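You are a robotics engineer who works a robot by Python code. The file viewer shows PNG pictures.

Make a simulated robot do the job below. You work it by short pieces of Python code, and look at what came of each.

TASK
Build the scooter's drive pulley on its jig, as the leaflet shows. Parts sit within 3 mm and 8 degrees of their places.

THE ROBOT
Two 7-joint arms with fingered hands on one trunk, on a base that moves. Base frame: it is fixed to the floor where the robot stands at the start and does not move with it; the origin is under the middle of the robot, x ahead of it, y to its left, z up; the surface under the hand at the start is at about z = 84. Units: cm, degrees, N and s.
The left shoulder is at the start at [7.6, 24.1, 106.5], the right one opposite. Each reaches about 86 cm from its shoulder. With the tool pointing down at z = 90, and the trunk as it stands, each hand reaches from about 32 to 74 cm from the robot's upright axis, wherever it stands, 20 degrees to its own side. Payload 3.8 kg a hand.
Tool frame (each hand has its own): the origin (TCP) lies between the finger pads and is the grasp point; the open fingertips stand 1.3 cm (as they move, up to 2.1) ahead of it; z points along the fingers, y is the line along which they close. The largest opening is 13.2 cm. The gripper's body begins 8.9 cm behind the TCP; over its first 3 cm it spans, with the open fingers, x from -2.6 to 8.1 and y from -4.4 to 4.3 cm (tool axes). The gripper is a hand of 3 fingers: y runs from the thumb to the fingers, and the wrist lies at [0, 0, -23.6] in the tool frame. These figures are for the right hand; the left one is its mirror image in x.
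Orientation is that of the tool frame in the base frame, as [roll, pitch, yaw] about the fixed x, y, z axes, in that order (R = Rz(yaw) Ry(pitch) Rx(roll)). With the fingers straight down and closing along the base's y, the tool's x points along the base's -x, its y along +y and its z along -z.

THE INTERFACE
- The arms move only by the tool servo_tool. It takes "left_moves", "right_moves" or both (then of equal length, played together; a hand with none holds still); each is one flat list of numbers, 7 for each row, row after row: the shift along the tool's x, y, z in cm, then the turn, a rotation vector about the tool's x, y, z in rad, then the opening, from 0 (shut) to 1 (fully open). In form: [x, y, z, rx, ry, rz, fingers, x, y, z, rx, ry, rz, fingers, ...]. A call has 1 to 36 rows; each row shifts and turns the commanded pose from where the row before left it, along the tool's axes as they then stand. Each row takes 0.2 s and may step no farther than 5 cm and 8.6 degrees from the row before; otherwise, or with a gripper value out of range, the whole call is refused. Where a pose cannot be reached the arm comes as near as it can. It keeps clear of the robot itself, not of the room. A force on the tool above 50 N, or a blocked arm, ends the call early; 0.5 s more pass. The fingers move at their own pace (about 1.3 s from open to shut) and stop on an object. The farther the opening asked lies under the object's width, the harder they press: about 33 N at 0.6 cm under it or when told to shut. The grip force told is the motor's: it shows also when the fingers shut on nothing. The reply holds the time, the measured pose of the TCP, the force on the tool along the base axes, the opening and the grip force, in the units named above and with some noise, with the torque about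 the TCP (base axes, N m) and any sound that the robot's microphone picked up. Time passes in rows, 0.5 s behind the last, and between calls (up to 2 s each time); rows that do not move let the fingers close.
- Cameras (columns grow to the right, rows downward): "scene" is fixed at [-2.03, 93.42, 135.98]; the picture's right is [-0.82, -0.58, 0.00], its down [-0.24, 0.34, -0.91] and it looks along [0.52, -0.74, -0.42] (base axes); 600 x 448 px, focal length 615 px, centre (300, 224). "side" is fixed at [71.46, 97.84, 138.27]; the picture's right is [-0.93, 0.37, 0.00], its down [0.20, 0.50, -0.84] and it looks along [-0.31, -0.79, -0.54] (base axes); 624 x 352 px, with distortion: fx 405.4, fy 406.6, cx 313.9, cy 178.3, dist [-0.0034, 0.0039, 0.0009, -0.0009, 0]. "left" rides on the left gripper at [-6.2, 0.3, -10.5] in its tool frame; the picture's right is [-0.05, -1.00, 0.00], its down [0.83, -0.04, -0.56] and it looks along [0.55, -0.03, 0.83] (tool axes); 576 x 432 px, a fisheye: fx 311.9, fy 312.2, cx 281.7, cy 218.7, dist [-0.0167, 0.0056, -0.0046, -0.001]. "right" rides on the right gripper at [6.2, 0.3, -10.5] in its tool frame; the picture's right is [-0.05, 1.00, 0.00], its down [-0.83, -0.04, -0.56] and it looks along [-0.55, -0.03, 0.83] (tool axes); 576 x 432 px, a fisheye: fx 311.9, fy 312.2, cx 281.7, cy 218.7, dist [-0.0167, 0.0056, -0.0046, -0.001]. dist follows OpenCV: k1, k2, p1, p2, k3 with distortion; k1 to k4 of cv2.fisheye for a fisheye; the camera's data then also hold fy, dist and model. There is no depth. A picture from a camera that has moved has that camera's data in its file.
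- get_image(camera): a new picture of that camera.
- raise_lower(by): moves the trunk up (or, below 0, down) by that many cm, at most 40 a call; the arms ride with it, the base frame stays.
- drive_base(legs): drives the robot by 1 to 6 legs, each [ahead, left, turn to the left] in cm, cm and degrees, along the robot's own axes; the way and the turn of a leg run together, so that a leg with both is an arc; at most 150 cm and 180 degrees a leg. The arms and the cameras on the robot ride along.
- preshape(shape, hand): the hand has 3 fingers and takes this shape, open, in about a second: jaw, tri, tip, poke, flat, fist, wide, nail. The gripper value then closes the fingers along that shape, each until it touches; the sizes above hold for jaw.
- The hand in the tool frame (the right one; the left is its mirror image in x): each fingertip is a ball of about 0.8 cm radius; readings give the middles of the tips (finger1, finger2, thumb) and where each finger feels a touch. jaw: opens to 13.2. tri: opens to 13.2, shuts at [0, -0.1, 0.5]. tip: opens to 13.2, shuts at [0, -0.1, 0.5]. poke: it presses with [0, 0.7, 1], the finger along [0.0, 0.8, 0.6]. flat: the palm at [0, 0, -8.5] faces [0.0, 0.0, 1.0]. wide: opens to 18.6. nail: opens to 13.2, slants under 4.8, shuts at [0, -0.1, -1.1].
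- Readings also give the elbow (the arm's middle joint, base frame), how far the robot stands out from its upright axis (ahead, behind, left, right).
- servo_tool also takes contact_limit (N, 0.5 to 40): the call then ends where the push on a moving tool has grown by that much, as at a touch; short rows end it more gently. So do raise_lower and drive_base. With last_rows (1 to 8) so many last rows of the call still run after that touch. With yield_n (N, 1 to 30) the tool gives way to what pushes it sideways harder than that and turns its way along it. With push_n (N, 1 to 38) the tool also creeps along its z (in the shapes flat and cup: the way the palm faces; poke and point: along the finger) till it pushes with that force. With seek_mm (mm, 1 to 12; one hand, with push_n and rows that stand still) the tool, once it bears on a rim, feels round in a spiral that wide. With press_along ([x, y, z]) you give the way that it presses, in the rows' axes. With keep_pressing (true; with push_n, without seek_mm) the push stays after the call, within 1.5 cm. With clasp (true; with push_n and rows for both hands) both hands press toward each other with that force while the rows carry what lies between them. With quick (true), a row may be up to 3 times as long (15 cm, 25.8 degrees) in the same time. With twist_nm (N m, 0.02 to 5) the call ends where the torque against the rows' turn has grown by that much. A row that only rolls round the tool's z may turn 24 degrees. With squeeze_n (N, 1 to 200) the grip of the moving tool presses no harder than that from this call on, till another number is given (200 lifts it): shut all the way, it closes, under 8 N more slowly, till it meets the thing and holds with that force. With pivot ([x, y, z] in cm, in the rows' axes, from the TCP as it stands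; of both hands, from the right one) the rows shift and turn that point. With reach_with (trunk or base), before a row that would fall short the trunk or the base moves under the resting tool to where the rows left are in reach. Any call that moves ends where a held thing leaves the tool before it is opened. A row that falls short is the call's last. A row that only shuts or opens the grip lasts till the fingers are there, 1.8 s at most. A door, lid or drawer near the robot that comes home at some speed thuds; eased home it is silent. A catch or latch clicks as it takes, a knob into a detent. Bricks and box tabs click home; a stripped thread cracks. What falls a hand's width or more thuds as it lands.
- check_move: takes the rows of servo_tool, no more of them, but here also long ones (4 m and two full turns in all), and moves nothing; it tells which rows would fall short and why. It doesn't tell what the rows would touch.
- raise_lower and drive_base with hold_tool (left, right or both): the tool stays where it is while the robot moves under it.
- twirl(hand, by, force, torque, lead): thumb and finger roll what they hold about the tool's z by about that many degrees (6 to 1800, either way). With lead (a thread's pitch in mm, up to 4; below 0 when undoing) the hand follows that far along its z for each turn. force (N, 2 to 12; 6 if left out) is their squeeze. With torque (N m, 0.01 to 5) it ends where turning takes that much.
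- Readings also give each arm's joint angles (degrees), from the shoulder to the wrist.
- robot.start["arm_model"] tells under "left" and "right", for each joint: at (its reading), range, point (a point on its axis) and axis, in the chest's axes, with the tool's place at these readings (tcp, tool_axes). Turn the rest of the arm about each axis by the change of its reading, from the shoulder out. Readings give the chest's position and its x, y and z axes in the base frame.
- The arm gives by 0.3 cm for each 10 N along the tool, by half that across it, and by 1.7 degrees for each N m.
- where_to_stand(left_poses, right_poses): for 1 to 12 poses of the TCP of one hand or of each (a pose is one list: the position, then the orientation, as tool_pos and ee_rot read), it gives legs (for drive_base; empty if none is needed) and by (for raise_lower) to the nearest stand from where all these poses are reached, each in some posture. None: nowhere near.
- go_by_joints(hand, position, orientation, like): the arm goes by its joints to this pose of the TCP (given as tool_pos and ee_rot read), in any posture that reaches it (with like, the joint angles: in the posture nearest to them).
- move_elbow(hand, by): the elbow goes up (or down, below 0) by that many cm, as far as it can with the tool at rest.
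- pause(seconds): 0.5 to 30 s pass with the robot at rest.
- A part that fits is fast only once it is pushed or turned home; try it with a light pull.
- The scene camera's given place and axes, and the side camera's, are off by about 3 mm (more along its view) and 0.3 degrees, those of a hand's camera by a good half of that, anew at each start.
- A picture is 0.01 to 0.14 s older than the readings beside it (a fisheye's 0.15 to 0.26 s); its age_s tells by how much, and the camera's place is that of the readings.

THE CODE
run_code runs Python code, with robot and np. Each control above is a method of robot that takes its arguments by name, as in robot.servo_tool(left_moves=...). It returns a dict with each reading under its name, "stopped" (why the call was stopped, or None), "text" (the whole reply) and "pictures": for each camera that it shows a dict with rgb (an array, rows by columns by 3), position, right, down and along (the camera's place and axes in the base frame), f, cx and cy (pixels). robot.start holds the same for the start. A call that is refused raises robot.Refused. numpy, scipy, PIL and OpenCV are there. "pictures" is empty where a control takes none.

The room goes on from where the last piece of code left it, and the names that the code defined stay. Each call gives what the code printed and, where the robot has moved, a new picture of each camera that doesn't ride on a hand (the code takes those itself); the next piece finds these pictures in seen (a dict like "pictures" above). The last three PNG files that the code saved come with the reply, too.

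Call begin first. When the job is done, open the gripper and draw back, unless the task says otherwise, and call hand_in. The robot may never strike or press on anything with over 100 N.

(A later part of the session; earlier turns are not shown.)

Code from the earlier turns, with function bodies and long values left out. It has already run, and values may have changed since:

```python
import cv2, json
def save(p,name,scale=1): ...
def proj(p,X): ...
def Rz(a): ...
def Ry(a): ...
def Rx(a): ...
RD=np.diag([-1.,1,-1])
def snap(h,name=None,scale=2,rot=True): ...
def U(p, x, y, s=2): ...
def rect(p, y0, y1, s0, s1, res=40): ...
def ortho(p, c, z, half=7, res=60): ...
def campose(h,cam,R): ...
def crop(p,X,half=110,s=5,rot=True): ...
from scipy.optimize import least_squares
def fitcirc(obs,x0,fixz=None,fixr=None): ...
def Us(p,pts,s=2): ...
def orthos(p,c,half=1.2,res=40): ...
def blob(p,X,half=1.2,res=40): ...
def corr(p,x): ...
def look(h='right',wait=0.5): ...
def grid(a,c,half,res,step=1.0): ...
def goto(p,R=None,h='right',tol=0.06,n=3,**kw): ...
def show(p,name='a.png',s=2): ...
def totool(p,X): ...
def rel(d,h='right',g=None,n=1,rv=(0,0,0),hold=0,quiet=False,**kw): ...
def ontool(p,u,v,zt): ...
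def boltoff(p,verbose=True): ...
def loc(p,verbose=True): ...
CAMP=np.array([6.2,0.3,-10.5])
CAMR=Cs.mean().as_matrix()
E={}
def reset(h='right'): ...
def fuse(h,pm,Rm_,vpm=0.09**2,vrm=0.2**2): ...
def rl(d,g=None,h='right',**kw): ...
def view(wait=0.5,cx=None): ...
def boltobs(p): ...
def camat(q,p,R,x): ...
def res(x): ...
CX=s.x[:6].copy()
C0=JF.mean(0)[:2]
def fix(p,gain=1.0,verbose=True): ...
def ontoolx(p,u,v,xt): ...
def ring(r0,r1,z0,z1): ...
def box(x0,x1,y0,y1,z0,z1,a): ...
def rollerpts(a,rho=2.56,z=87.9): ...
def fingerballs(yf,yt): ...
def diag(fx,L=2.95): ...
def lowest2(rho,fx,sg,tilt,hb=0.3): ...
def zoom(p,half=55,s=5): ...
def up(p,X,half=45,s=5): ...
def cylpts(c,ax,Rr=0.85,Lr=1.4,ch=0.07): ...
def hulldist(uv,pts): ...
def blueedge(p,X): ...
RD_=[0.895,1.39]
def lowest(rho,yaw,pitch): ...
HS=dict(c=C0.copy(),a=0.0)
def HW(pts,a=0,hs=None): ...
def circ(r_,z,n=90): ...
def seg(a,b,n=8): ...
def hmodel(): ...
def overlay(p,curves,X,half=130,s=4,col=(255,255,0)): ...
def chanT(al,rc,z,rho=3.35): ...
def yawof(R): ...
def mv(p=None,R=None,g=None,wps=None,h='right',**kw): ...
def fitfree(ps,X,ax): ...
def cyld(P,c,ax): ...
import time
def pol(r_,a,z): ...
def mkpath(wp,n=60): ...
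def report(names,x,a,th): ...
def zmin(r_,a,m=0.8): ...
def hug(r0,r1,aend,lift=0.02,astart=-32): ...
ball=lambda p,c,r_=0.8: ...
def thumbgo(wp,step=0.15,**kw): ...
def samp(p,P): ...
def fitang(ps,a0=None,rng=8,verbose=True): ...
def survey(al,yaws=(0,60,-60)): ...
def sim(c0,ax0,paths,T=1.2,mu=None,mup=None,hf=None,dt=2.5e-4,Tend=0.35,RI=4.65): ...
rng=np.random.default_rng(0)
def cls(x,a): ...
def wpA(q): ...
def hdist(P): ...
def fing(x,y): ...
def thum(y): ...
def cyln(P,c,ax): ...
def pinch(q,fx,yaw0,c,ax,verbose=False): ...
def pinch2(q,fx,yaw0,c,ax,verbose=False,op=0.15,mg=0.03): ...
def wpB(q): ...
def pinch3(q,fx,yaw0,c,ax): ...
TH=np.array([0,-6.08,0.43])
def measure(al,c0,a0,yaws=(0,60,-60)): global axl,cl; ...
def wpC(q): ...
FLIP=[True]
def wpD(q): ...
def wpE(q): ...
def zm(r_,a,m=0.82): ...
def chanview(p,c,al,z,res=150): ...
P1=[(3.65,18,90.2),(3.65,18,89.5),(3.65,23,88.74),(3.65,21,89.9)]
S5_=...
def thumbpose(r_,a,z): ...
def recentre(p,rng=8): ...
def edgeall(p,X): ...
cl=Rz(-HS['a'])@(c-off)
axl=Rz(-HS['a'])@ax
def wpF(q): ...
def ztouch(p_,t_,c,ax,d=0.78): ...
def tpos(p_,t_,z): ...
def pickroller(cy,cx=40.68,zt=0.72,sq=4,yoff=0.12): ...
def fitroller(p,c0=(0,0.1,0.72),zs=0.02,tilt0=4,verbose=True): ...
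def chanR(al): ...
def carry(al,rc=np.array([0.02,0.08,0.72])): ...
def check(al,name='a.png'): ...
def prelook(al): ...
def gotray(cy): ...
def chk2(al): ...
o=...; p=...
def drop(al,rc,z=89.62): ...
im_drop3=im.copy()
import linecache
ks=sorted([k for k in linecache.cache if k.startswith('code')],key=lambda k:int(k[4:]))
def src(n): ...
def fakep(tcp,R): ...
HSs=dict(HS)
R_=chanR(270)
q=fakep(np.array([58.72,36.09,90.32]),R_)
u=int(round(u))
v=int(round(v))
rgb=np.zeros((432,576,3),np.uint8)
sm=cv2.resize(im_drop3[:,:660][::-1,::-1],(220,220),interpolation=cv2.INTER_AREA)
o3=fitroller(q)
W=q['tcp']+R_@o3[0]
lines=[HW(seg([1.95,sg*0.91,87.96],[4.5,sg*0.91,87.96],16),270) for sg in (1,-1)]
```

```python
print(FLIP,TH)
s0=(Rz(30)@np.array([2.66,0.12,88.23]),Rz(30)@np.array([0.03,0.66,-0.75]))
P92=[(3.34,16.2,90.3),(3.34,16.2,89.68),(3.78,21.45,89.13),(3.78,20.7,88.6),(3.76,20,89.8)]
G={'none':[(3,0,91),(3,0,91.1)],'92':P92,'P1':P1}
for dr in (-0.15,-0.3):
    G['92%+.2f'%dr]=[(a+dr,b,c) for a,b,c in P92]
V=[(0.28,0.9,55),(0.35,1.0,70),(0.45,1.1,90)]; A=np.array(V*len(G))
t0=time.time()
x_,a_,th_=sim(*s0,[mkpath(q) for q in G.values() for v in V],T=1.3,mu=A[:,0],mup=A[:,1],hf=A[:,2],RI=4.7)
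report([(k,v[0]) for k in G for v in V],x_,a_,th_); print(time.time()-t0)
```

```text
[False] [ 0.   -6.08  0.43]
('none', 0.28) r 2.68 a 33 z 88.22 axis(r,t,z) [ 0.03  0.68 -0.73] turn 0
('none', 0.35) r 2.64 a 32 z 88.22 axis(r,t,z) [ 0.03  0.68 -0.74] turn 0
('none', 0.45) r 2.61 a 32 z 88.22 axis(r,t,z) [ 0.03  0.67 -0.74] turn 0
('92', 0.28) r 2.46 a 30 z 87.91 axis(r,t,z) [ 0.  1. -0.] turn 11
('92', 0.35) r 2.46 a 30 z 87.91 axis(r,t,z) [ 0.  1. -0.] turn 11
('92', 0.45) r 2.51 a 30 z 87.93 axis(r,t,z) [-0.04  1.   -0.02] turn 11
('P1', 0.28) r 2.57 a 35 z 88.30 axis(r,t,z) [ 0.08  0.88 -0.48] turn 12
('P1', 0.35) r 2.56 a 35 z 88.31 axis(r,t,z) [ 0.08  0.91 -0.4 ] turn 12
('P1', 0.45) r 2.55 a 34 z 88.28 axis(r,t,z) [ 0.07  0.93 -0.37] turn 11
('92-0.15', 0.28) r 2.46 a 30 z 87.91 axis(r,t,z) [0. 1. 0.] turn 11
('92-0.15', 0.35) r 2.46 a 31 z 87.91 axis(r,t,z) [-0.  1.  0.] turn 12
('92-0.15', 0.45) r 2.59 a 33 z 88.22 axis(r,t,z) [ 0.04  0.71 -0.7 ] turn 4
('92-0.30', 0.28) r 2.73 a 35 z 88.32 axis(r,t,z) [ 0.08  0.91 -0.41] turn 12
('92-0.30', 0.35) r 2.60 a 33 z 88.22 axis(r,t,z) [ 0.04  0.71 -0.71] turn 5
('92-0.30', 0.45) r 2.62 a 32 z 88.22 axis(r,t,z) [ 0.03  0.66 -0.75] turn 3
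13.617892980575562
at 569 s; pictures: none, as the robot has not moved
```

```python
OF=240
t,R=thumbpose(3.34,OF+16.2,93.5); print(t,yawof(R)); r=mv(t,R,g=0.8,step=2)
t,R=thumbpose(3.34,OF+16.2,90.5); r=mv(t,R,step=0.5,contact_limit=4)
print(r['right_fingertips'])
p=view(); recentre(p)
Xc=HW(pol(2.6,OF+30,88.2))[0]
save(overlay(p,hmodel(),np.r_[C0,88.5],130,3),'a.png')
```

```text
[62.11963882 40.46828796 94.42561836] -40.25931493358765
est [62.12 40.47 94.43] read [62.1, 40.5, 94.45] [175.0, 14.9, 138.6] F [-0.2, 0.0, -0.8] w 10.51 gf 0.1 stop None
est [62.12 40.47 91.42] read [62.11, 40.45, 91.42] [174.9, 14.9, 138.6] F [0.1, -0.1, -0.6] w 10.51 gf 0.1 stop None
[[1.19, 5.95, 0.62], [-1.22, 6.08, 0.56], [-0.06, -6.24, 0.5]]
housing angle 54.5 offset [0.07 0.12] score 23.8 median 1.5
at 573 s; pictures: scene, side, a.png
```

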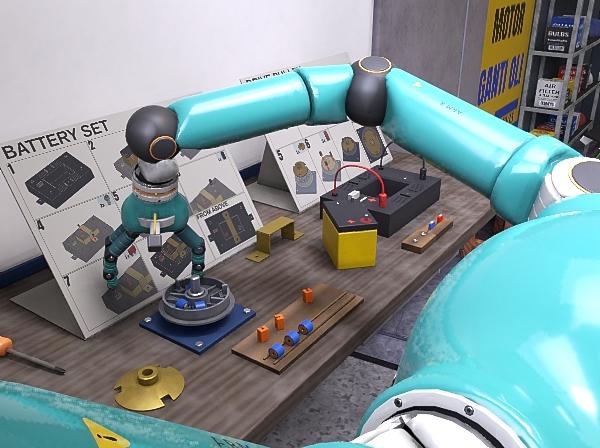

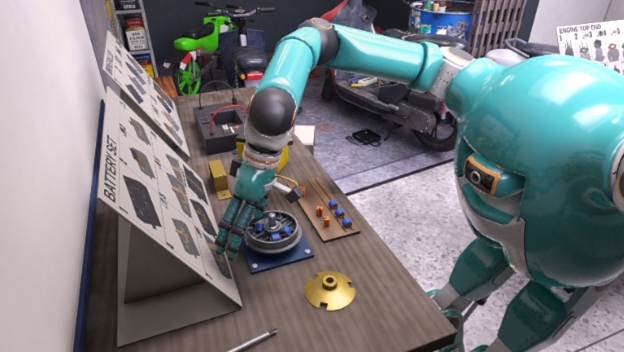

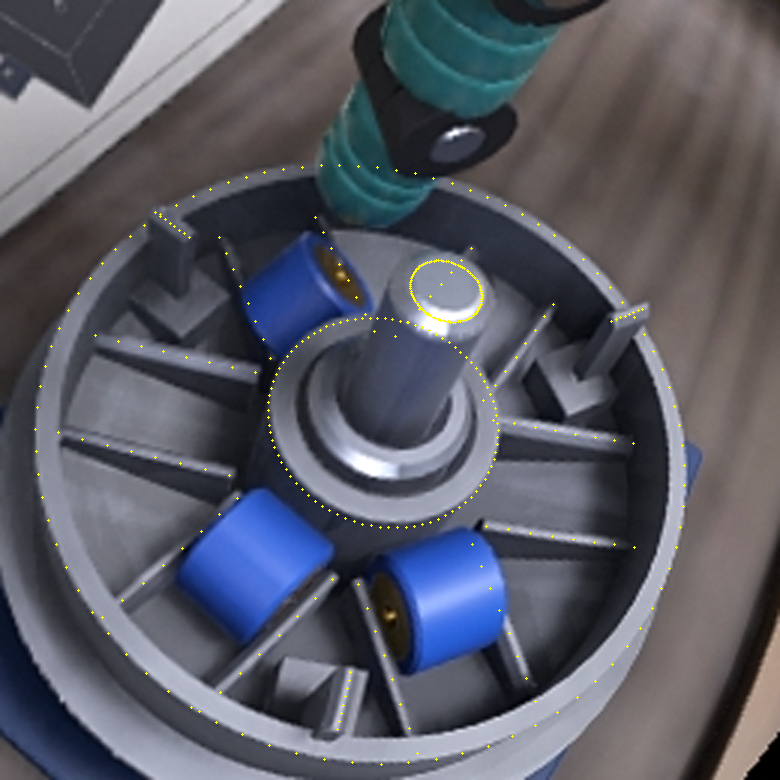

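```python
r=thumbgo([(3.34,OF+16.2,90.3),(3.34,OF+16.2,89.68),(3.78,OF+21.45,89.13),(3.78,OF+20.7,88.6)],step=0.1,contact_limit=6); print(r.get('right_touch'))
pA=view()
r=thumbgo([(3.76,OF+20,89.8)],step=0.2); r=thumbgo([(3.7,OF+20,92.5)],step=0.8)
pB=view(); HS['a']+=8; recentre(pB,15)
Xc=HW(pol(2.6,OF+30,88.2))[0]
save(np.hstack([crop(q,Xc,80,4) for q in (pA,pB)]),'a.png')
```

```text
est [62.26 40.63 89.51] read [62.15, 40.52, 89.42] [174.9, 15.1, 143.3] F [-0.4, 0.5, 3.1] w 10.56 gf 0.0 stop None
[None, None, [0.07, -6.05, 0.92]]
est [62.28 40.59 90.74] read [62.17, 40.57, 90.83] [175.0, 14.7, 142.3] F [-0.8, -0.1, 1.2] w 10.66 gf 0.0 stop None
est [62.24 40.62 93.42] read [62.14, 40.52, 93.4] [175.0, 14.7, 142.3] F [-0.5, 0.2, -0.4] w 10.66 gf 0.0 stop None
housing angle 63.7 offset [0.13 0.12] score 24.6 median 1.0
at 582 s; pictures: scene, side, a.png
```

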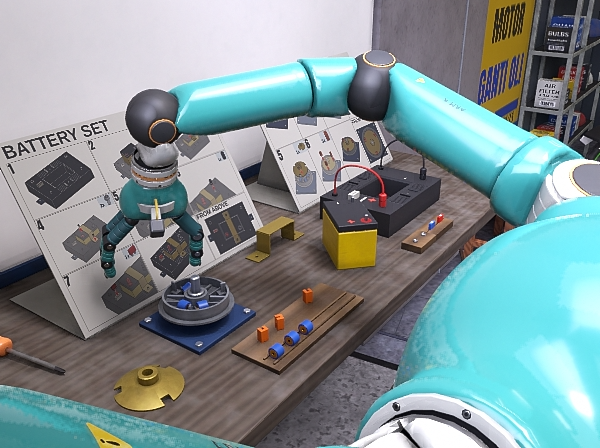

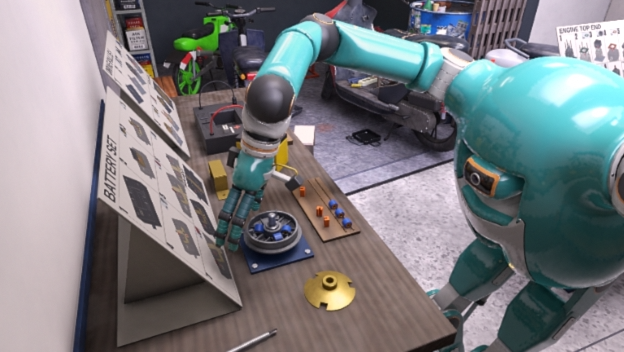

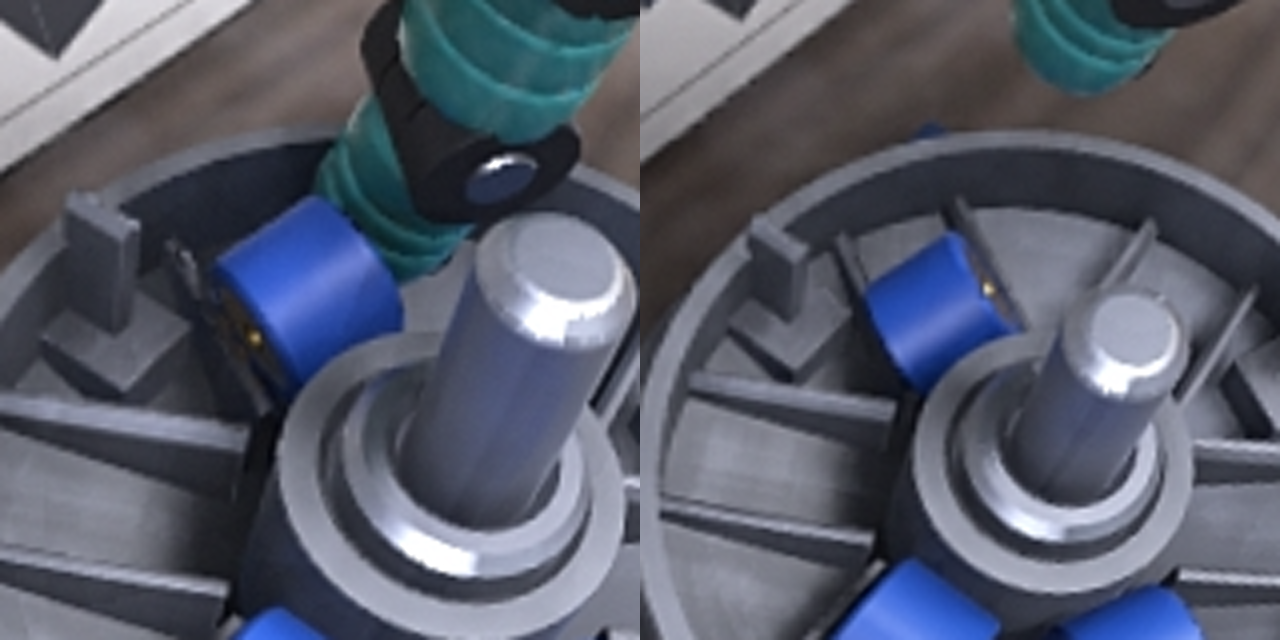

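```python
mv(np.r_[E['right']['p'][:2],95.5],quiet=True)
c0=pol(2.7,274,88.3)
a0=[Rz(270)@np.array([0,np.cos(t),-np.sin(t)]) for t in np.radians([10,28])]
im=measure(270-360,c0,a0,yaws=(0,-60,60))
print((Rz(-270)@cl).round(2),(Rz(-270)@axl).round(2))
save(im,'a.png')
```

```text
housing angle 63.5 offset [0.02 0.07] score 22.4 median 1.0
now r 2.64 a -85 z 88.21 axis(r,t,z) [ 0.11  0.78 -0.61] turn 0
[ 2.63  0.23 88.21] [ 0.05  0.79 -0.61]
at 591 s; pictures: scene, side, a.png
```

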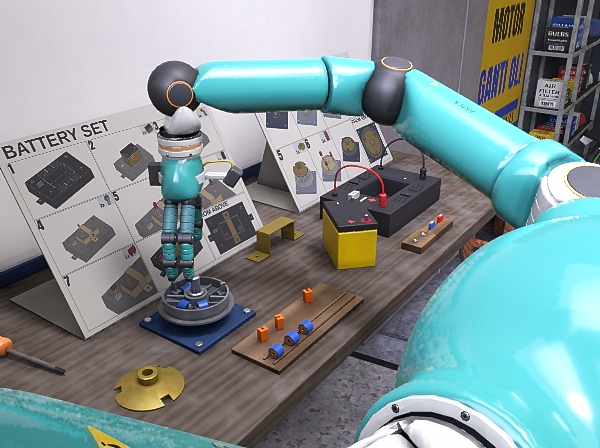

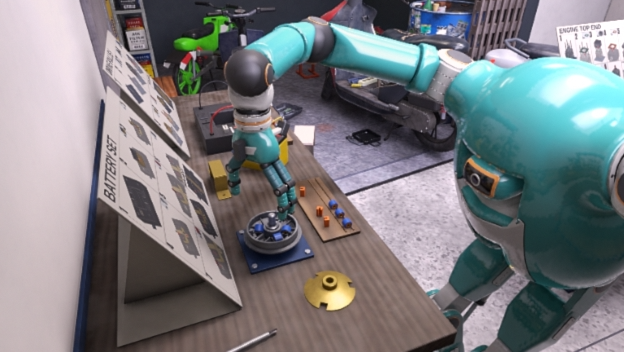

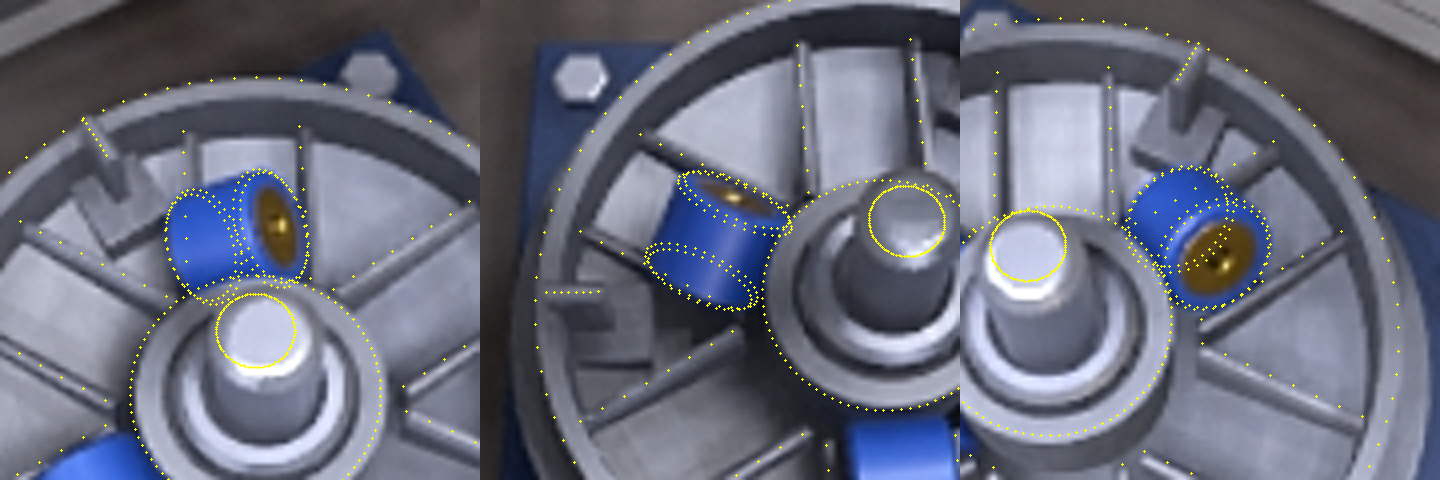

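```python
cw=Rz(30)@np.array([2.64,0.21,88.27]); axw=Rz(30)@np.array([0.03,0.79,-0.61])
Qs=[]
while len(Qs)<240:
    p0=rng.uniform(1.9,3.2); t0_=rng.uniform(-0.9,0.9); z0=ztouch(p0,t0_,cw,axw)
    if z0 is None: continue
    z0-=rng.uniform(0.02,0.15); q=[p0,t0_,z0,p0+rng.uniform(0.6,1.9),t0_+rng.uniform(-1.0,0.2),z0+rng.uniform(-0.4,0.15)]
    if hdist(mkpath(wpF(q))).min()>0.78: Qs.append(q)
t0=time.time()
N=len(Qs); x_,a_,th_=sim(cw,axw,[mkpath(wpF(q)) for q in Qs],T=1.1,mu=np.full(N,0.35),mup=np.full(N,1.0),hf=np.full(N,70.),RI=4.7)
k=cls(x_,a_); print(time.time()-t0,np.unique(k,return_counts=True), np.histogram(np.abs(a_[:,2]),np.arange(0,1.01,.1))[0])
Qa=np.array(Qs)
for lo in np.arange(-0.9,0.9,0.3):
    m=(Qa[:,1]>=lo)&(Qa[:,1]<lo+0.3); print('t0',round(lo,1),m.sum(),[ (int((m&w).sum()),int((k[m&w]==2).sum())) for w in (Qa[:,0]<2.3,(Qa[:,0]>=2.3)&(Qa[:,0]<2.7),Qa[:,0]>=2.7)])
ii=np.nonzero((k==2)&(sim.hm>0.72)&(sim.fmax<5))[0][:40]
for i in ii: print(k[i],np.round(Qs[i],2).tolist(),'F%.1f'%sim.fmax[i],round(th_[i]),sim.hm[i].round(2))
GOOD=[Qs[i] for i in ii]
```

```text
68.69716906547546 (array([1, 2]), array([232,   8])) [  8   0   0   0   1  11 205  13   2   0]
t0 -0.9 14 [(4, 0), (8, 1), (2, 1)]
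t0 -0.6 29 [(6, 0), (11, 0), (12, 0)]
t0 -0.3 49 [(18, 0), (12, 0), (19, 0)]
t0 -0.0 29 [(9, 1), (11, 1), (9, 0)]
t0 0.3 64 [(24, 2), (15, 1), (25, 1)]
t0 0.6 55 [(19, 0), (21, 0), (15, 0)]
2 [2.88, 0.37, 90.01, 4.71, -0.25, 89.75] F1.8 -2 0.79
2 [2.75, -0.75, 89.37, 3.71, -0.87, 88.99] F1.7 4 0.81
2 [2.37, 0.1, 89.97, 3.91, 0.12, 89.74] F4.9 0 1.05
2 [2.37, 0.45, 89.98, 4.01, 0.26, 89.81] F3.6 0 1.04
2 [2.35, -0.77, 89.34, 3.37, -0.8, 88.94] F4.1 6 0.88
2 [1.94, 0.51, 89.82, 3.58, 0.26, 89.7] F4.9 0 0.96
at 591 s; pictures: none, as the robot has not moved
```

```python
Xc=HW(pol(2.8,272,88.4))[0]
xA=fitang([pA],HS['a'],10); offA=np.r_[C0+xA[1:],0]
def fit1(p,c0,a0,zs=0.15):
    e=edgeall(p,c0)
    def res(x): return np.r_[hulldist(proj(p,cylpts(x[:3],x[3:],*RD_)),e)[0],10*(np.linalg.norm(x[3:])-1),(x[2]-c0[2])/zs*0.5]
    s=least_squares(res,np.r_[c0,a0],loss='cauchy',f_scale=0.6,x_scale=0.1); return s.x[:3],s.x[3:]/np.linalg.norm(s.x[3:]),s.cost
ims=[]
for tl in (-10,15):
    c,ax,co=fit1(pA,Xc,Rz(270+xA[0])@[0,np.cos(np.radians(tl)),-np.sin(np.radians(tl))])
    print((Rz(-270-xA[0])@(c-offA)).round(2),(Rz(-270-xA[0])@ax).round(2),co)
    ims.append(overlay(pA,hmodel()+[cylpts(c,ax,*RD_)[::2]],c,50,7))
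tb=pA['tcp']+pA['R']@TH; print('thumb',(Rz(-270-xA[0])@(tb-offA)).round(2))
save(np.hstack(ims),'a.png')
```

```text
housing angle 63.7 offset [0.09 0.21] score 22.0 median 1.8
[ 3.000e+00 -8.000e-02  8.822e+01] [-0.15  0.93 -0.33] 5.301000134066281
[ 3.000e+00 -8.000e-02  8.822e+01] [-0.15  0.93 -0.33] 5.3008355561340315
thumb [ 3.6  -1.33 88.58]
at 591 s; pictures: a.png
```

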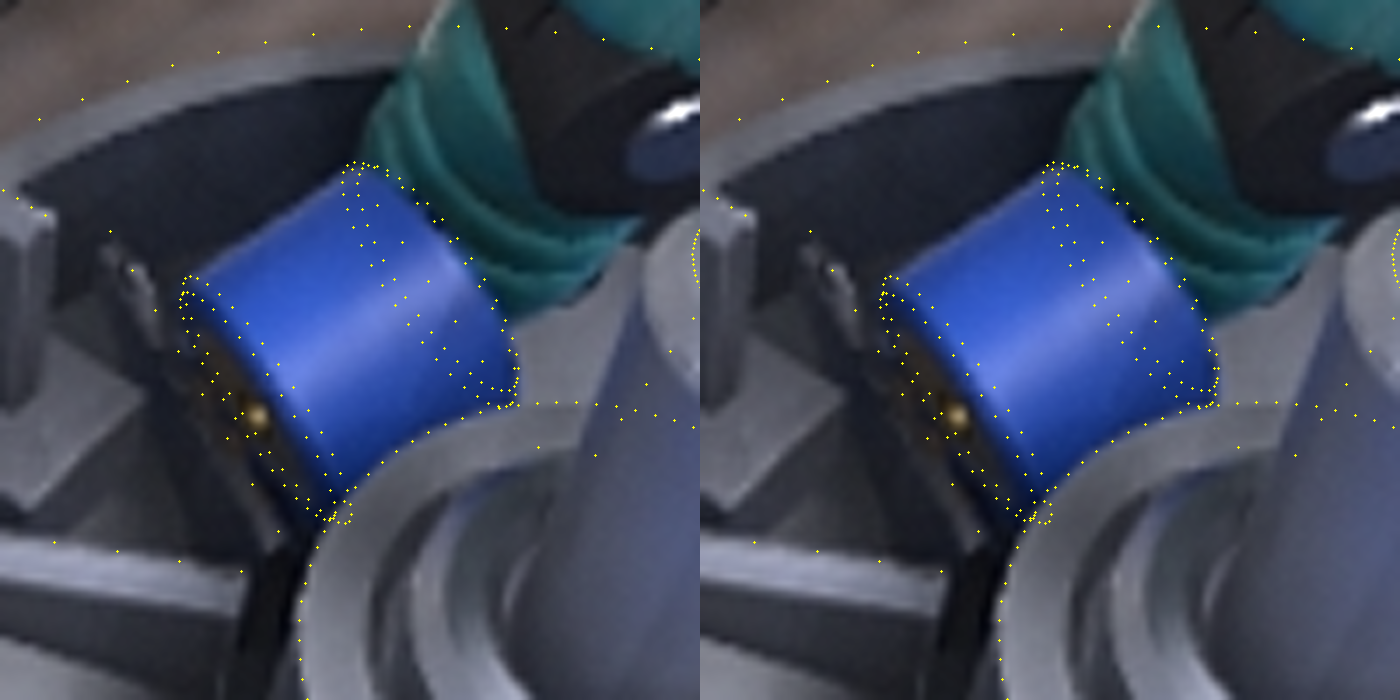

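```python
def gam(a,g=0.55): return (255*(a/255.)**g).astype(np.uint8)
save(np.hstack([gam(crop(pA,c,45,10)),gam(crop(pB,c,36,10))[:, :] if False else cv2.resize(gam(crop(pB,c,36,10)),(900,900))]),'a.png')
```

```text
at 591 s; pictures: a.png
```

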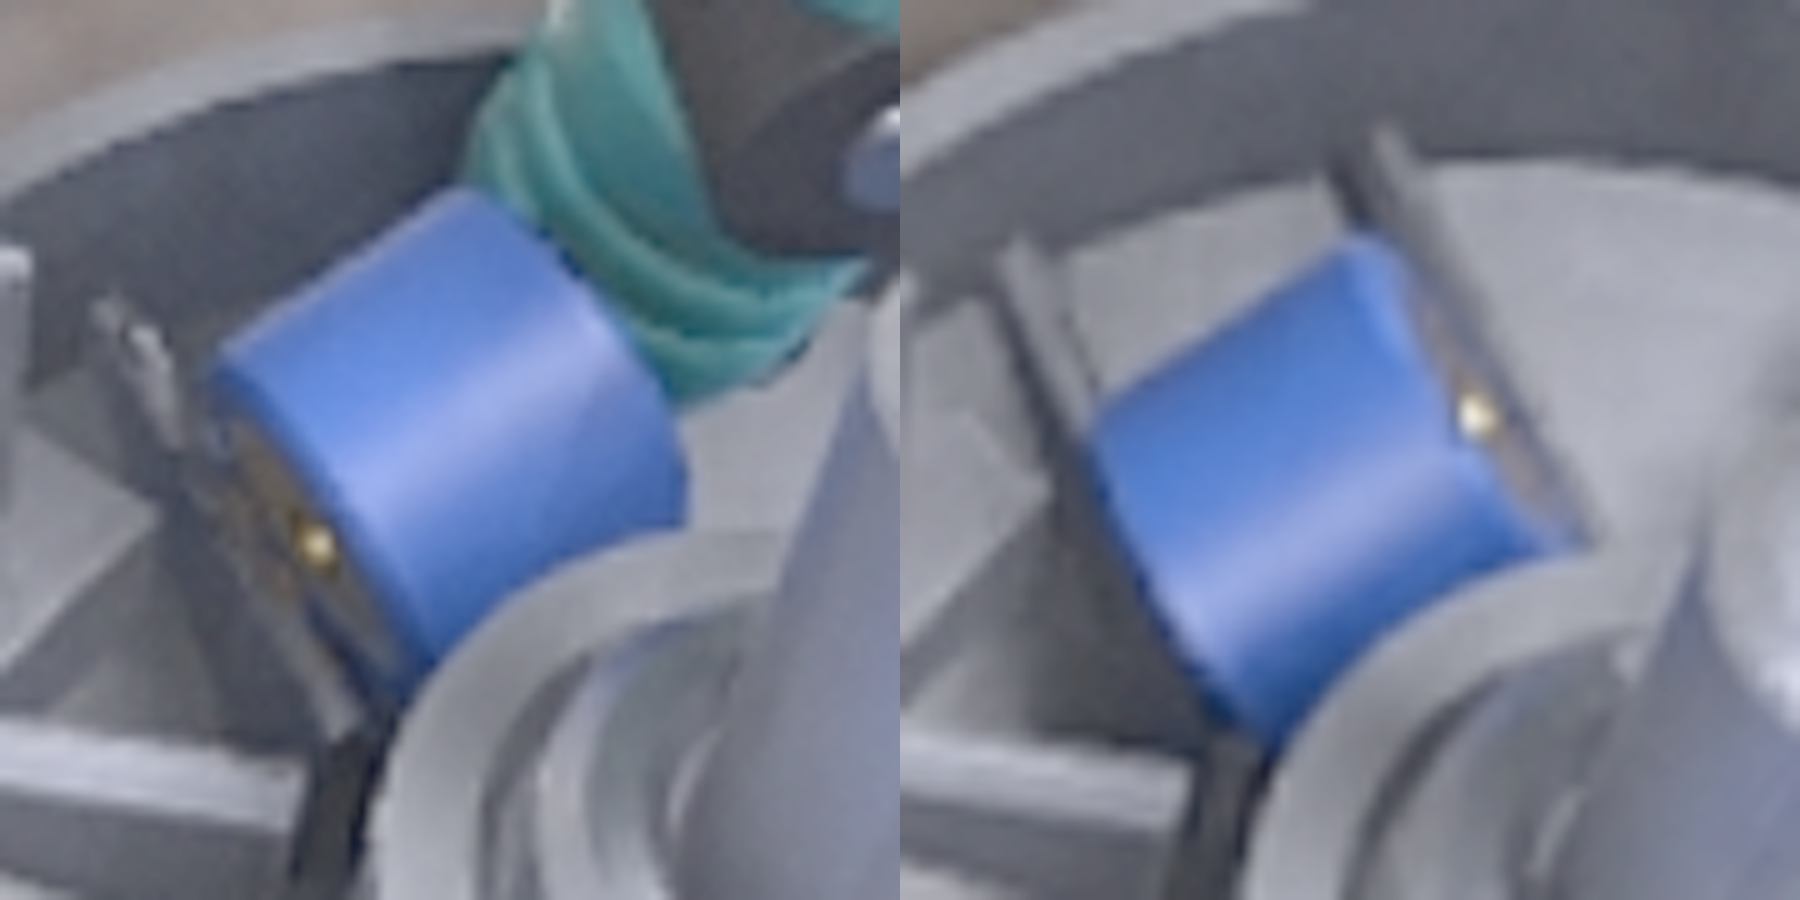

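```python
def wpG(q):
    r0,a0,z0,r1,a1,z1,r2,a2,z2=q
    return [(r0,a0,90.2),(r0,a0,z0),(r1,a1,z1),(r2,a2,z2),(r2,a2-9,z2+0.1),(r2,a2-9,89.8)]
Qs=[[3.34,16.2,89.68,3.78,21.45,89.13,3.78,20.7,z] for z in (88.6,88.7,88.8)]
while len(Qs)<200:
    a0=rng.uniform(8,22); a1=a0+rng.uniform(-2,10); a2=a1+rng.uniform(-4,8); r0=rng.uniform(2.7,3.6); r1=min(r0+rng.uniform(0,0.6),3.75)
    Qs.append([r0,a0,rng.uniform(89.2,89.8),r1,a1,rng.uniform(88.9,89.3),min(r1+rng.uniform(-0.2,0.4),3.75),a2,rng.uniform(88.65,88.9)])
t0=time.time();N=len(Qs); x_,a_,th_=sim(cw,axw,[mkpath(wpG(q)) for q in Qs],T=1.3,mu=np.full(N,0.38),mup=np.full(N,1.0),hf=np.full(N,70.),RI=4.7)
k=cls(x_,a_); print(time.time()-t0,k[:3],np.unique(k,return_counts=True), np.histogram(np.abs(a_[:,2]),np.arange(0,1.01,.1))[0])
ii=np.nonzero((k==2)&(sim.hm>0.74))[0][:40]
for i in ii: print(k[i],np.round(Qs[i],2).tolist(),'F%.1f'%sim.fmax[i],round(th_[i]),sim.hm[i].round(2))
GOOD=[Qs[i] for i in ii]
```

```text
65.80871891975403 [2 2 2] (array([0, 1, 2]), array([  3, 110,  87])) [87  0  0  4 36 17 55  1  0  0]
2 [3.34, 16.2, 89.68, 3.78, 21.45, 89.13, 3.78, 20.7, 88.7] F1.1 10 0.8
2 [3.34, 16.2, 89.68, 3.78, 21.45, 89.13, 3.78, 20.7, 88.8] F1.1 9 0.84
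2 [3.18, 21.84, 89.36, 3.74, 21.53, 89.23, 3.75, 25.43, 88.73] F8.0 50 0.82
2 [3.09, 10.45, 89.36, 3.18, 9.42, 89.17, 3.42, 13.86, 88.8] F1.2 4 0.87
2 [3.15, 19.34, 89.67, 3.54, 22.64, 89.22, 3.75, 25.55, 88.83] F6.8 29 0.87
2 [3.05, 12.96, 89.7, 3.27, 18.52, 89.19, 3.62, 24.16, 88.81] F5.2 17 0.86
2 [2.77, 18.17, 89.21, 3.28, 16.93, 88.94, 3.47, 15.43, 88.87] F4.3 11 0.91
2 [3.1, 18.5, 89.45, 3.51, 17.14, 88.98, 3.45, 22.59, 88.71] F7.0 25 0.78
2 [3.12, 8.81, 89.41, 3.61, 17.2, 88.91, 3.58, 24.02, 88.74] F1.4 14 0.82
2 [3.31, 13.04, 89.6, 3.75, 19.8, 89.09, 3.73, 23.33, 88.85] F0.9 12 0.88
2 [3.2, 15.62, 89.66, 3.36, 24.29, 88.95, 3.5, 29.68, 88.87] F6.0 21 0.95
2 [3.43, 16.44, 89.56, 3.75, 23.01, 88.99, 3.75, 21.2, 88.68] F0.8 12 0.8
2 [3.4, 16.68, 89.66, 3.75, 18.59, 89.19, 3.75, 22.48, 88.75] F0.9 12 0.84
2 [3.42, 21.85, 89.54, 3.75, 29.8, 89.04, 3.75, 30.17, 88.84] F2.6 17 0.87
2 [3.33, 11.81, 89.63, 3.48, 16.17, 89.08, 3.69, 18.27, 88.77] F0.7 7 0.84
2 [3.48, 18.19, 89.3, 3.75, 19.69, 88.92, 3.75, 18.52, 88.74] F0.9 8 0.83
2 [3.32, 17.43, 89.32, 3.75, 17.83, 89.28, 3.65, 14.72, 88.68] F1.2 5 0.8
2 [3.45, 21.35, 89.52, 3.75, 24.05, 89.25, 3.75, 29.72, 88.73] F2.0 18 0.81
2 [3.08, 20.03, 89.77, 3.62, 22.2, 89.01, 3.75, 19.69, 88.83] F6.3 19 0.87
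2 [3.42, 20.95, 89.47, 3.7, 26.1, 88.95, 3.75, 30.42, 88.79] F1.8 18 0.86
2 [3.4, 20.8, 89.25, 3.54, 30.6, 88.95, 3.75, 36.25, 88.82] F2.6 25 0.87
2 [3.26, 19.92, 89.23, 3.61, 23.31, 89.2, 3.75, 27.33, 88.69] F4.8 47 0.77
2 [3.55, 18.34, 89.33, 3.75, 18.61, 89.05, 3.75, 26.09, 88.72] F0.8 15 0.82
2 [3.33, 15.89, 89.59, 3.67, 22.61, 89.11, 3.74, 23.47, 88.8] F1.7 12 0.86
2 [3.45, 21.5, 89.36, 3.74, 24.08, 89.17, 3.55, 26.57, 88.87] F1.8 15 0.9
2 [3.08, 15.25, 89.22, 3.37, 15.57, 89.23, 3.39, 16.65, 88.71] F5.5 12 0.75
2 [3.13, 11.83, 89.56, 3.44, 16.68, 88.95, 3.72, 24.54, 88.79] F1.8 15 0.89
2 [3.48, 9.41, 89.69, 3.7, 17.09, 88.99, 3.75, 16.11, 88.72] F0.4 5 0.8
2 [3.46, 17.53, 89.49, 3.75, 16.81, 89.05, 3.75, 23.83, 88.9] F0.6 11 0.87
2 [3.34, 16.84, 89.75, 3.64, 17.28, 88.97, 3.61, 19.48, 88.79] F0.8 8 0.86
2 [3.16, 11.22, 89.59, 3.37, 13.03, 89.29, 3.41, 17.35, 88.77] F1.0 8 0.84
2 [3.48, 11.78, 89.39, 3.58, 16.3, 89.17, 3.71, 20.13, 88.85] F0.5 8 0.91
2 [3.43, 19.36, 89.53, 3.75, 28.45, 89.28, 3.75, 33.93, 88.88] F1.8 22 0.87
2 [3.2, 8.02, 89.62, 3.34, 17.8, 89.1, 3.62, 24.59, 88.84] F1.8 15 0.93
2 [3.52, 14.12, 89.52, 3.75, 17.42, 89.21, 3.75, 23.29, 88.73] F0.5 11 0.79
2 [2.87, 21.18, 89.37, 3.43, 21.82, 89.05, 3.75, 19.74, 88.86] F6.3 9 0.87
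2 [3.12, 14.52, 89.22, 3.3, 15.67, 88.95, 3.67, 17.94, 88.82] F4.0 7 0.87
2 [3.57, 21.78, 89.48, 3.75, 21.83, 89.05, 3.58, 24.24, 88.78] F2.2 18 0.88
2 [3.04, 15.94, 89.52, 3.23, 24.41, 89.15, 3.33, 21.27, 88.73] F5.8 10 0.77
2 [2.93, 15.2, 89.39, 3.31, 14.18, 89.3, 3.7, 21.51, 88.83] F2.8 20 0.92
at 591 s; pictures: none, as the robot has not moved
```

```python
t,R=thumbpose(3.38,OF+16.2,93.5); r=mv(t,R,g=0.8,step=2,quiet=True)
t,R=thumbpose(3.38,OF+16.2,90.5); r=mv(t,R,step=0.7,contact_limit=4)
p=view(); recentre(p)
r=thumbgo([(3.38,OF+16.2,90.2),(3.38,OF+16.2,89.62),(3.72,OF+20.5,89.1),(3.72,OF+22.5,88.8)],step=0.1,contact_limit=6,hold=2); print(r.get('right_touch'))
pA=view()
r=thumbgo([(3.72,OF+13.5,88.88)],step=0.1,contact_limit=6)
pM=view()
r=thumbgo([(3.7,OF+13.5,89.8)],step=0.2); r=thumbgo([(3.7,OF+13.5,92.5)],step=0.8)
pB=view(); HS['a']+=8; recentre(pB,15)
Xc=HW(pol(2.8,OF+30,88.2))[0]
save(np.hstack([gam(crop(q,Xc,60,5),0.7) for q in (pA,pM,pB)]),'a.png')
```

```text
est [61.83 41.38 91.42] read [61.79, 41.39, 91.39] [174.9, 15.0, 147.5] F [0.2, 0.0, 0.2] w 10.66 gf 0.1 stop None
housing angle 63.7 offset [0.08 0.04] score 23.7 median 0.7
est [61.66 41.75 89.73] read [61.52, 41.85, 89.73] [175.3, 14.8, 154.2] F [0.15, -0.85, 1.06] w 10.55 gf 0.1 stop None
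[None, None, [0.16, -5.54, 0.74]]
est [62.17 40.84 89.8 ] read [62.23, 40.93, 89.76] [175.0, 14.8, 145.5] F [-1.6, 0.7, -0.2] w 10.54 gf 0.0 stop None
est [62.13 40.84 90.71] read [62.03, 40.86, 90.61] [175.1, 14.8, 145.5] F [-0.1, 0.8, 0.4] w 10.54 gf 0.0 stop None
est [62.13 40.85 93.41] read [62.03, 40.88, 93.31] [175.0, 14.8, 145.5] F [-0.6, 0.3, -0.9] w 10.54 gf 0.0 stop None
housing angle 72.8 offset [0.02 0.07] score 10.5 median 1.4
at 607 s; pictures: scene, side, a.png
```

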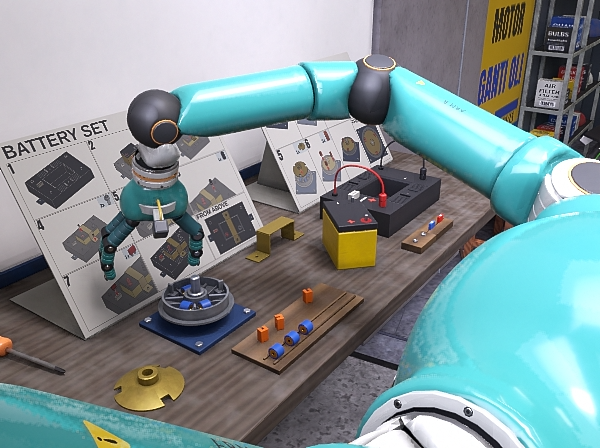

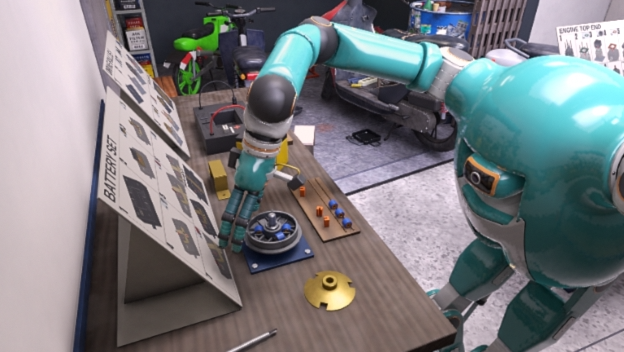

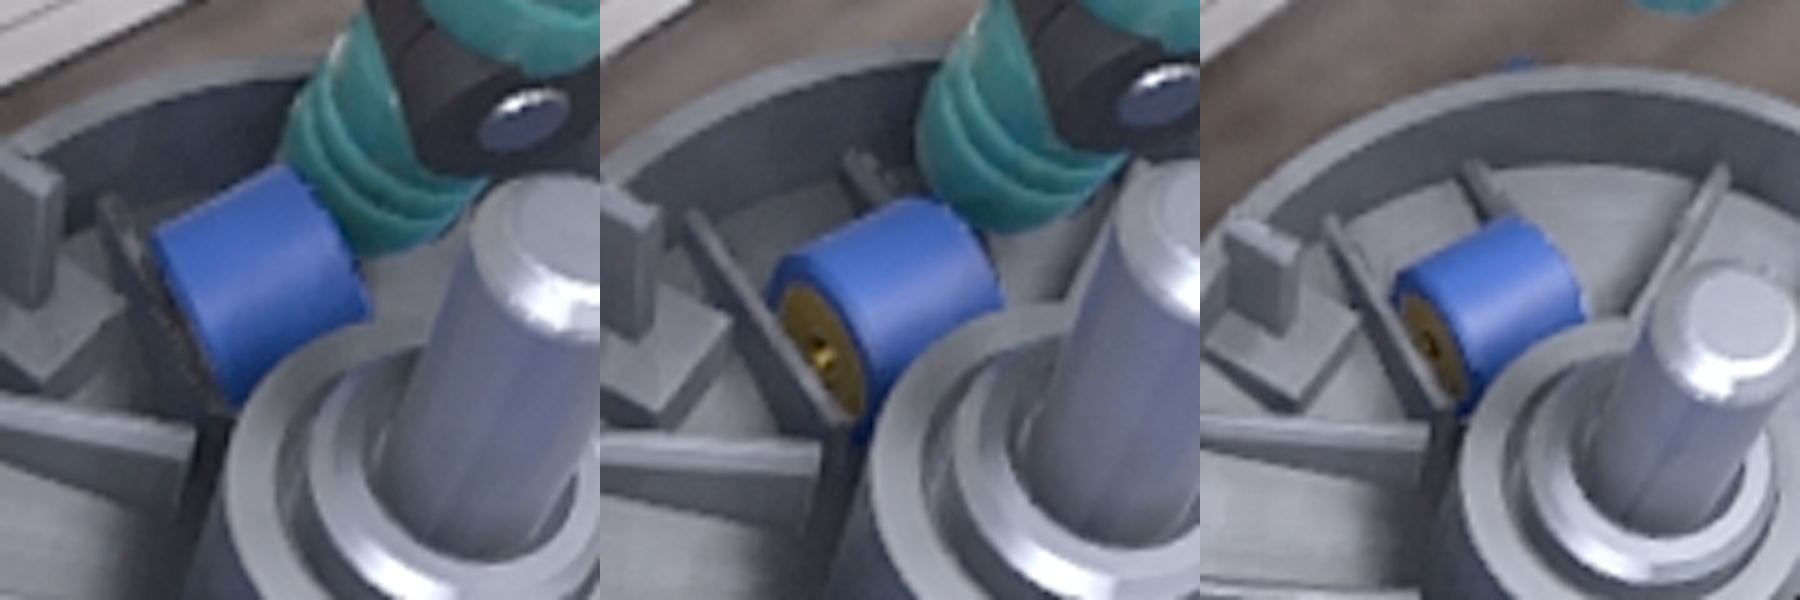

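```python
def hd2(P,filled):
    d=hdist(P)
    for a in filled:
        d=np.minimum(d,cyld(P,np.array(pol(2.6,a,87.96)),Rz(a)@np.array([0,1.,0])))
    return d
def handpts(kind,op=0):
    if kind==0: return np.vstack([fing(1.2,1.33+op),fing(-1.2,1.33+op),thum(1.25+op)]),np.array([0.03,0.18,0.72]),0
    s=kind; ps=24.1*s
    return np.vstack([fing(1.2*s,1.38+op),fing(-1.2*s,1.2+op),thum(1.3+op)]),np.array([0.6*s,0.04,0.47]),ps
def Rhand(al,side,phi,psi):
    # roller axis tangential; tool y = side*t rotated by psi
    R0=Rz(al)@Ry(-phi)@(np.eye(3) if side>0 else Rz(180))@Rx(4 if psi==0 else 0)@RD
    return R0@Rz(psi)
res=[]
for kind in (0,1,-1):
  for side in (1,-1):
    for filled in ([-30,90],):
      best=[]
      for phi in range(-10,46,5):
        for rho in np.arange(2.65,3.66,0.1):
            H=np.vstack([handpts(kind,op)[0] for op in (0,0.25)]); _,rc,psi=handpts(kind)
            R=Rhand(30,side,phi,psi); P=(H[:,:3]-rc)@R.T+(np.array([0,0,0.55]) if kind else 0)
            for z in np.arange(88.0,90,0.04):
                if (hd2(P+np.array(pol(rho,30,z)),filled)-H[:,3]).min()>0.06: best.append((round(z,2),phi,round(rho,2))); break
      best.sort(); print('kind',kind,'side',side,best[:8], 'axis check',(Rz(-30)@Rhand(30,side,10,psi)@np.array([np.sin(np.radians(psi)),np.cos(np.radians(psi)),0])).round(2))
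```

```text
kind 0 side 1 [(np.float64(89.36), 10, np.float64(3.45)), (np.float64(89.36), 10, np.float64(3.55)), (np.float64(89.4), 10, np.float64(3.65)), (np.float64(89.4), 15, np.float64(3.55)), (np.float64(89.4), 15, np.float64(3.65)), (np.float64(89.4), 20, np.float64(3.65)), (np.float64(89.44), 5, np.float64(3.15)), (np.float64(89.44), 5, np.float64(3.65))] axis check [-0.01  1.    0.07]
kind 0 side -1 [(np.float64(89.68), 5, np.float64(2.65)), (np.float64(89.72), 0, np.float64(2.65)), (np.float64(89.72), 10, np.float64(2.65)), (np.float64(89.76), -10, np.float64(2.65)), (np.float64(89.76), -5, np.float64(2.65)), (np.float64(89.8), 10, np.float64(2.75)), (np.float64(89.84), 0, np.float64(2.75)), (np.float64(89.84), 5, np.float64(2.75))] axis check [-0.01 -1.    0.07]
kind 1 side 1 [(np.float64(89.52), 30, np.float64(2.65)), (np.float64(89.52), 35, np.float64(2.65)), (np.float64(89.52), 40, np.float64(2.65)), (np.float64(89.52), 45, np.float64(2.65)), (np.float64(89.56), 5, np.float64(2.65)), (np.float64(89.56), 10, np.float64(2.65)), (np.float64(89.56), 15, np.float64(2.65)), (np.float64(89.56), 20, np.float64(2.65))] axis check [ 0.  1. -0.]
kind 1 side -1 [(np.float64(89.72), -10, np.float64(3.65)), (np.float64(89.72), -5, np.float64(3.65)), (np.float64(89.72), 0, np.float64(3.65))] axis check [-0. -1. -0.]
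kind -1 side 1 [(np.float64(89.84), -10, np.float64(3.65)), (np.float64(89.84), -5, np.float64(3.65)), (np.float64(89.84), 0, np.float64(3.65))] axis check [-0.  1.  0.]
kind -1 side -1 [(np.float64(89.08), 20, np.float64(2.65)), (np.float64(89.08), 25, np.float64(2.65)), (np.float64(89.08), 30, np.float64(2.65)), (np.float64(89.12), 10, np.float64(2.65)), (np.float64(89.12), 15, np.float64(2.65)), (np.float64(89.12), 35, np.float64(2.65)), (np.float64(89.12), 40, np.float64(2.65)), (np.float64(89.16), 5, np.float64(2.65))] axis check [-0. -1. -0.]
at 607 s; pictures: none, as the robot has not moved
```

```python
T_=np.arange(-0.24,0.241,0.03)
cases=[(rho,z,yw,rl_) for rho,z in ((3.35,89.62),(3.5,89.45),(2.7,89.7)) for yw in (0,3.5) for rl_ in (0,3,6)]
cs_=np.array([Rz(30)@np.array([rho,t,z]) for rho,z,yw,rl_ in cases for t in T_]); as_=np.array([Rz(30+yw)@Rx(-rl_)@np.array([0,1.,0]) for rho,z,yw,rl_ in cases for t in T_])
N=len(cs_); far=mkpath([(3,-60,95),(3,-60,95.1)])
x_,a_,th_=sim(cs_,as_,[far]*N,T=0.1,Tend=0.5,mu=np.full(N,0.38),mup=np.full(N,1.0),hf=np.full(N,70.),RI=4.7)
k=cls(x_,a_).reshape(len(cases),-1); print(T_.round(2))
for c_,kk in zip(cases,k): print(c_,kk)
```

```text
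[-0.24 -0.21 -0.18 -0.15 -0.12 -0.09 -0.06 -0.03  0.    0.03  0.06  0.09
  0.12  0.15  0.18  0.21  0.24]
(3.35, 89.62, 0, 0) [1 1 1 2 1 1 2 2 2 2 2 1 1 2 1 1 1]
(3.35, 89.62, 0, 3) [1 1 1 1 2 1 1 2 2 2 2 2 2 1 2 2 1]
(3.35, 89.62, 0, 6) [1 1 1 1 1 1 1 1 1 2 2 2 2 2 2 1 1]
(3.35, 89.62, 3.5, 0) [1 1 1 2 1 1 2 2 2 2 2 1 1 2 1 1 1]
(3.35, 89.62, 3.5, 3) [1 1 1 1 2 1 1 2 2 2 2 2 2 1 2 2 1]
(3.35, 89.62, 3.5, 6) [1 1 1 1 1 1 1 1 1 2 2 2 2 2 2 1 1]
(3.5, 89.45, 0, 0) [1 1 1 2 1 1 2 2 2 2 2 1 1 2 1 1 1]
(3.5, 89.45, 0, 3) [1 1 1 1 2 1 1 2 2 2 2 1 2 1 2 2 1]
(3.5, 89.45, 0, 6) [1 1 1 1 1 1 1 1 1 2 2 2 1 2 2 2 2]
(3.5, 89.45, 3.5, 0) [1 1 1 2 1 1 2 2 2 2 2 1 1 2 1 1 1]
(3.5, 89.45, 3.5, 3) [1 1 1 1 2 2 1 2 2 2 2 2 2 1 2 2 1]
(3.5, 89.45, 3.5, 6) [1 1 1 1 1 1 1 1 1 2 2 2 2 2 2 2 1]
(2.7, 89.7, 0, 0) [1 1 1 2 1 1 2 2 2 2 2 1 1 2 1 1 1]
(2.7, 89.7, 0, 3) [1 1 1 1 1 1 1 2 2 2 2 2 2 1 2 2 1]
(2.7, 89.7, 0, 6) [1 1 1 1 1 1 1 1 1 2 2 2 2 2 2 1 1]
(2.7, 89.7, 3.5, 0) [1 1 1 2 1 1 2 2 2 2 2 1 1 2 1 1 1]
(2.7, 89.7, 3.5, 3) [1 1 1 1 1 1 1 2 2 2 2 2 2 1 2 2 1]
(2.7, 89.7, 3.5, 6) [1 1 1 1 1 1 1 1 1 2 2 2 2 2 2 1 1]
at 607 s; pictures: none, as the robot has not moved
```

```python
for phi,rho in ((5,3.35),(7,3.4),(10,3.45),(10,3.55),(12,3.55),(5,3.15)):
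    out=[]
    for z in (89.45,89.55,89.65):
        cc=[]
        for op in (0,0.35,0.7):
            H,rc,psi=handpts(0,op); R=Rhand(30,1,phi,0); P=(H[:,:3]-rc)@R.T
            d=hd2(P+np.array(pol(rho,30,z)),[-30,90])-H[:,3]; cc.append((round(float(d.min()),2),int(d.argmin())))
        out.append(cc)
    print(phi,rho,out)
# roll of the roller in the grip, from the stored pictures
def fitroller5(p,c0=(0.03,0.18,0.72),zs=0.02,tilt0=4,ts=6):
    W=lambda t:p['tcp']+p['R']@np.array(t)
    pts,a,tocrop=blueedge(p,W(c0))
    def model(x): return proj(p,cylpts(W(x[:3]),p['R']@np.array([np.tan(x[3]),1,np.tan(x[4])]),*RD_))
    def res(x): return np.r_[hulldist(model(x),pts)[0],(x[2]-c0[2])/zs*3,x[3]/0.2,(np.degrees(x[4])-tilt0)/ts,0]
    s=least_squares(res,np.r_[c0,0,np.radians(tilt0)],loss='cauchy',f_scale=0.4,x_scale=0.1); x=s.x
    uv=model(x); _,h=hulldist(uv,pts); a=a.copy()
    cv2.polylines(a,[tocrop(uv[h.vertices]).round().astype(np.int32)],True,(255,255,0),1)
    for q in tocrop(pts).round().astype(int): cv2.circle(a,tuple(q.tolist()),1,(255,0,0),-1)
    print('roller in tool',x[:3].round(3),'yaw',np.degrees(x[3]).round(1),'roll',np.degrees(x[4]).round(1),'rms',np.sqrt(np.mean(s.fun[:-4]**2)).round(2),len(pts))
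    ax=np.array([np.tan(x[3]),1,np.tan(x[4])])
    return x[:3],ax/np.linalg.norm(ax),a[::-1,::-1].copy()
q=fakep(np.array([58.72,36.09,90.32]),R_); q['rgb']=rgb
o5=fitroller5(q); save(np.hstack([o5[2],o3[2]]),'a.png',1.5)
```

```text
5 3.35 [[(0.07, 10), (0.09, 10), (-0.07, 10)], [(0.17, 10), (0.19, 11), (-0.01, 10)], [(0.27, 10), (0.25, 10), (0.05, 10)]]
7 3.4 [[(0.11, 10), (0.13, 0), (-0.02, 10)], [(0.21, 10), (0.21, 0), (0.04, 10)], [(0.31, 10), (0.28, 10), (0.1, 10)]]
10 3.45 [[(0.17, 10), (0.1, 0), (0.01, 0)], [(0.27, 10), (0.18, 0), (0.09, 10)], [(0.35, 0), (0.26, 0), (0.16, 10)]]
10 3.55 [[(0.17, 10), (0.13, 20), (0.01, 20)], [(0.27, 10), (0.21, 20), (0.09, 20)], [(0.37, 10), (0.29, 20), (0.17, 20)]]
12 3.55 [[(0.21, 10), (0.11, 0), (0.01, 20)], [(0.31, 10), (0.19, 0), (0.09, 20)], [(0.38, 0), (0.27, 0), (0.18, 20)]]
5 3.15 [[(0.07, 10), (0.03, 11), (-0.18, 10)], [(0.17, 10), (0.11, 10), (-0.12, 10)], [(0.27, 0), (0.16, 10), (-0.04, 10)]]
roller in tool [0.008 0.137 0.719] yaw -6.1 roll 8.9 rms 0.3 101
at 607 s; pictures: a.png
```

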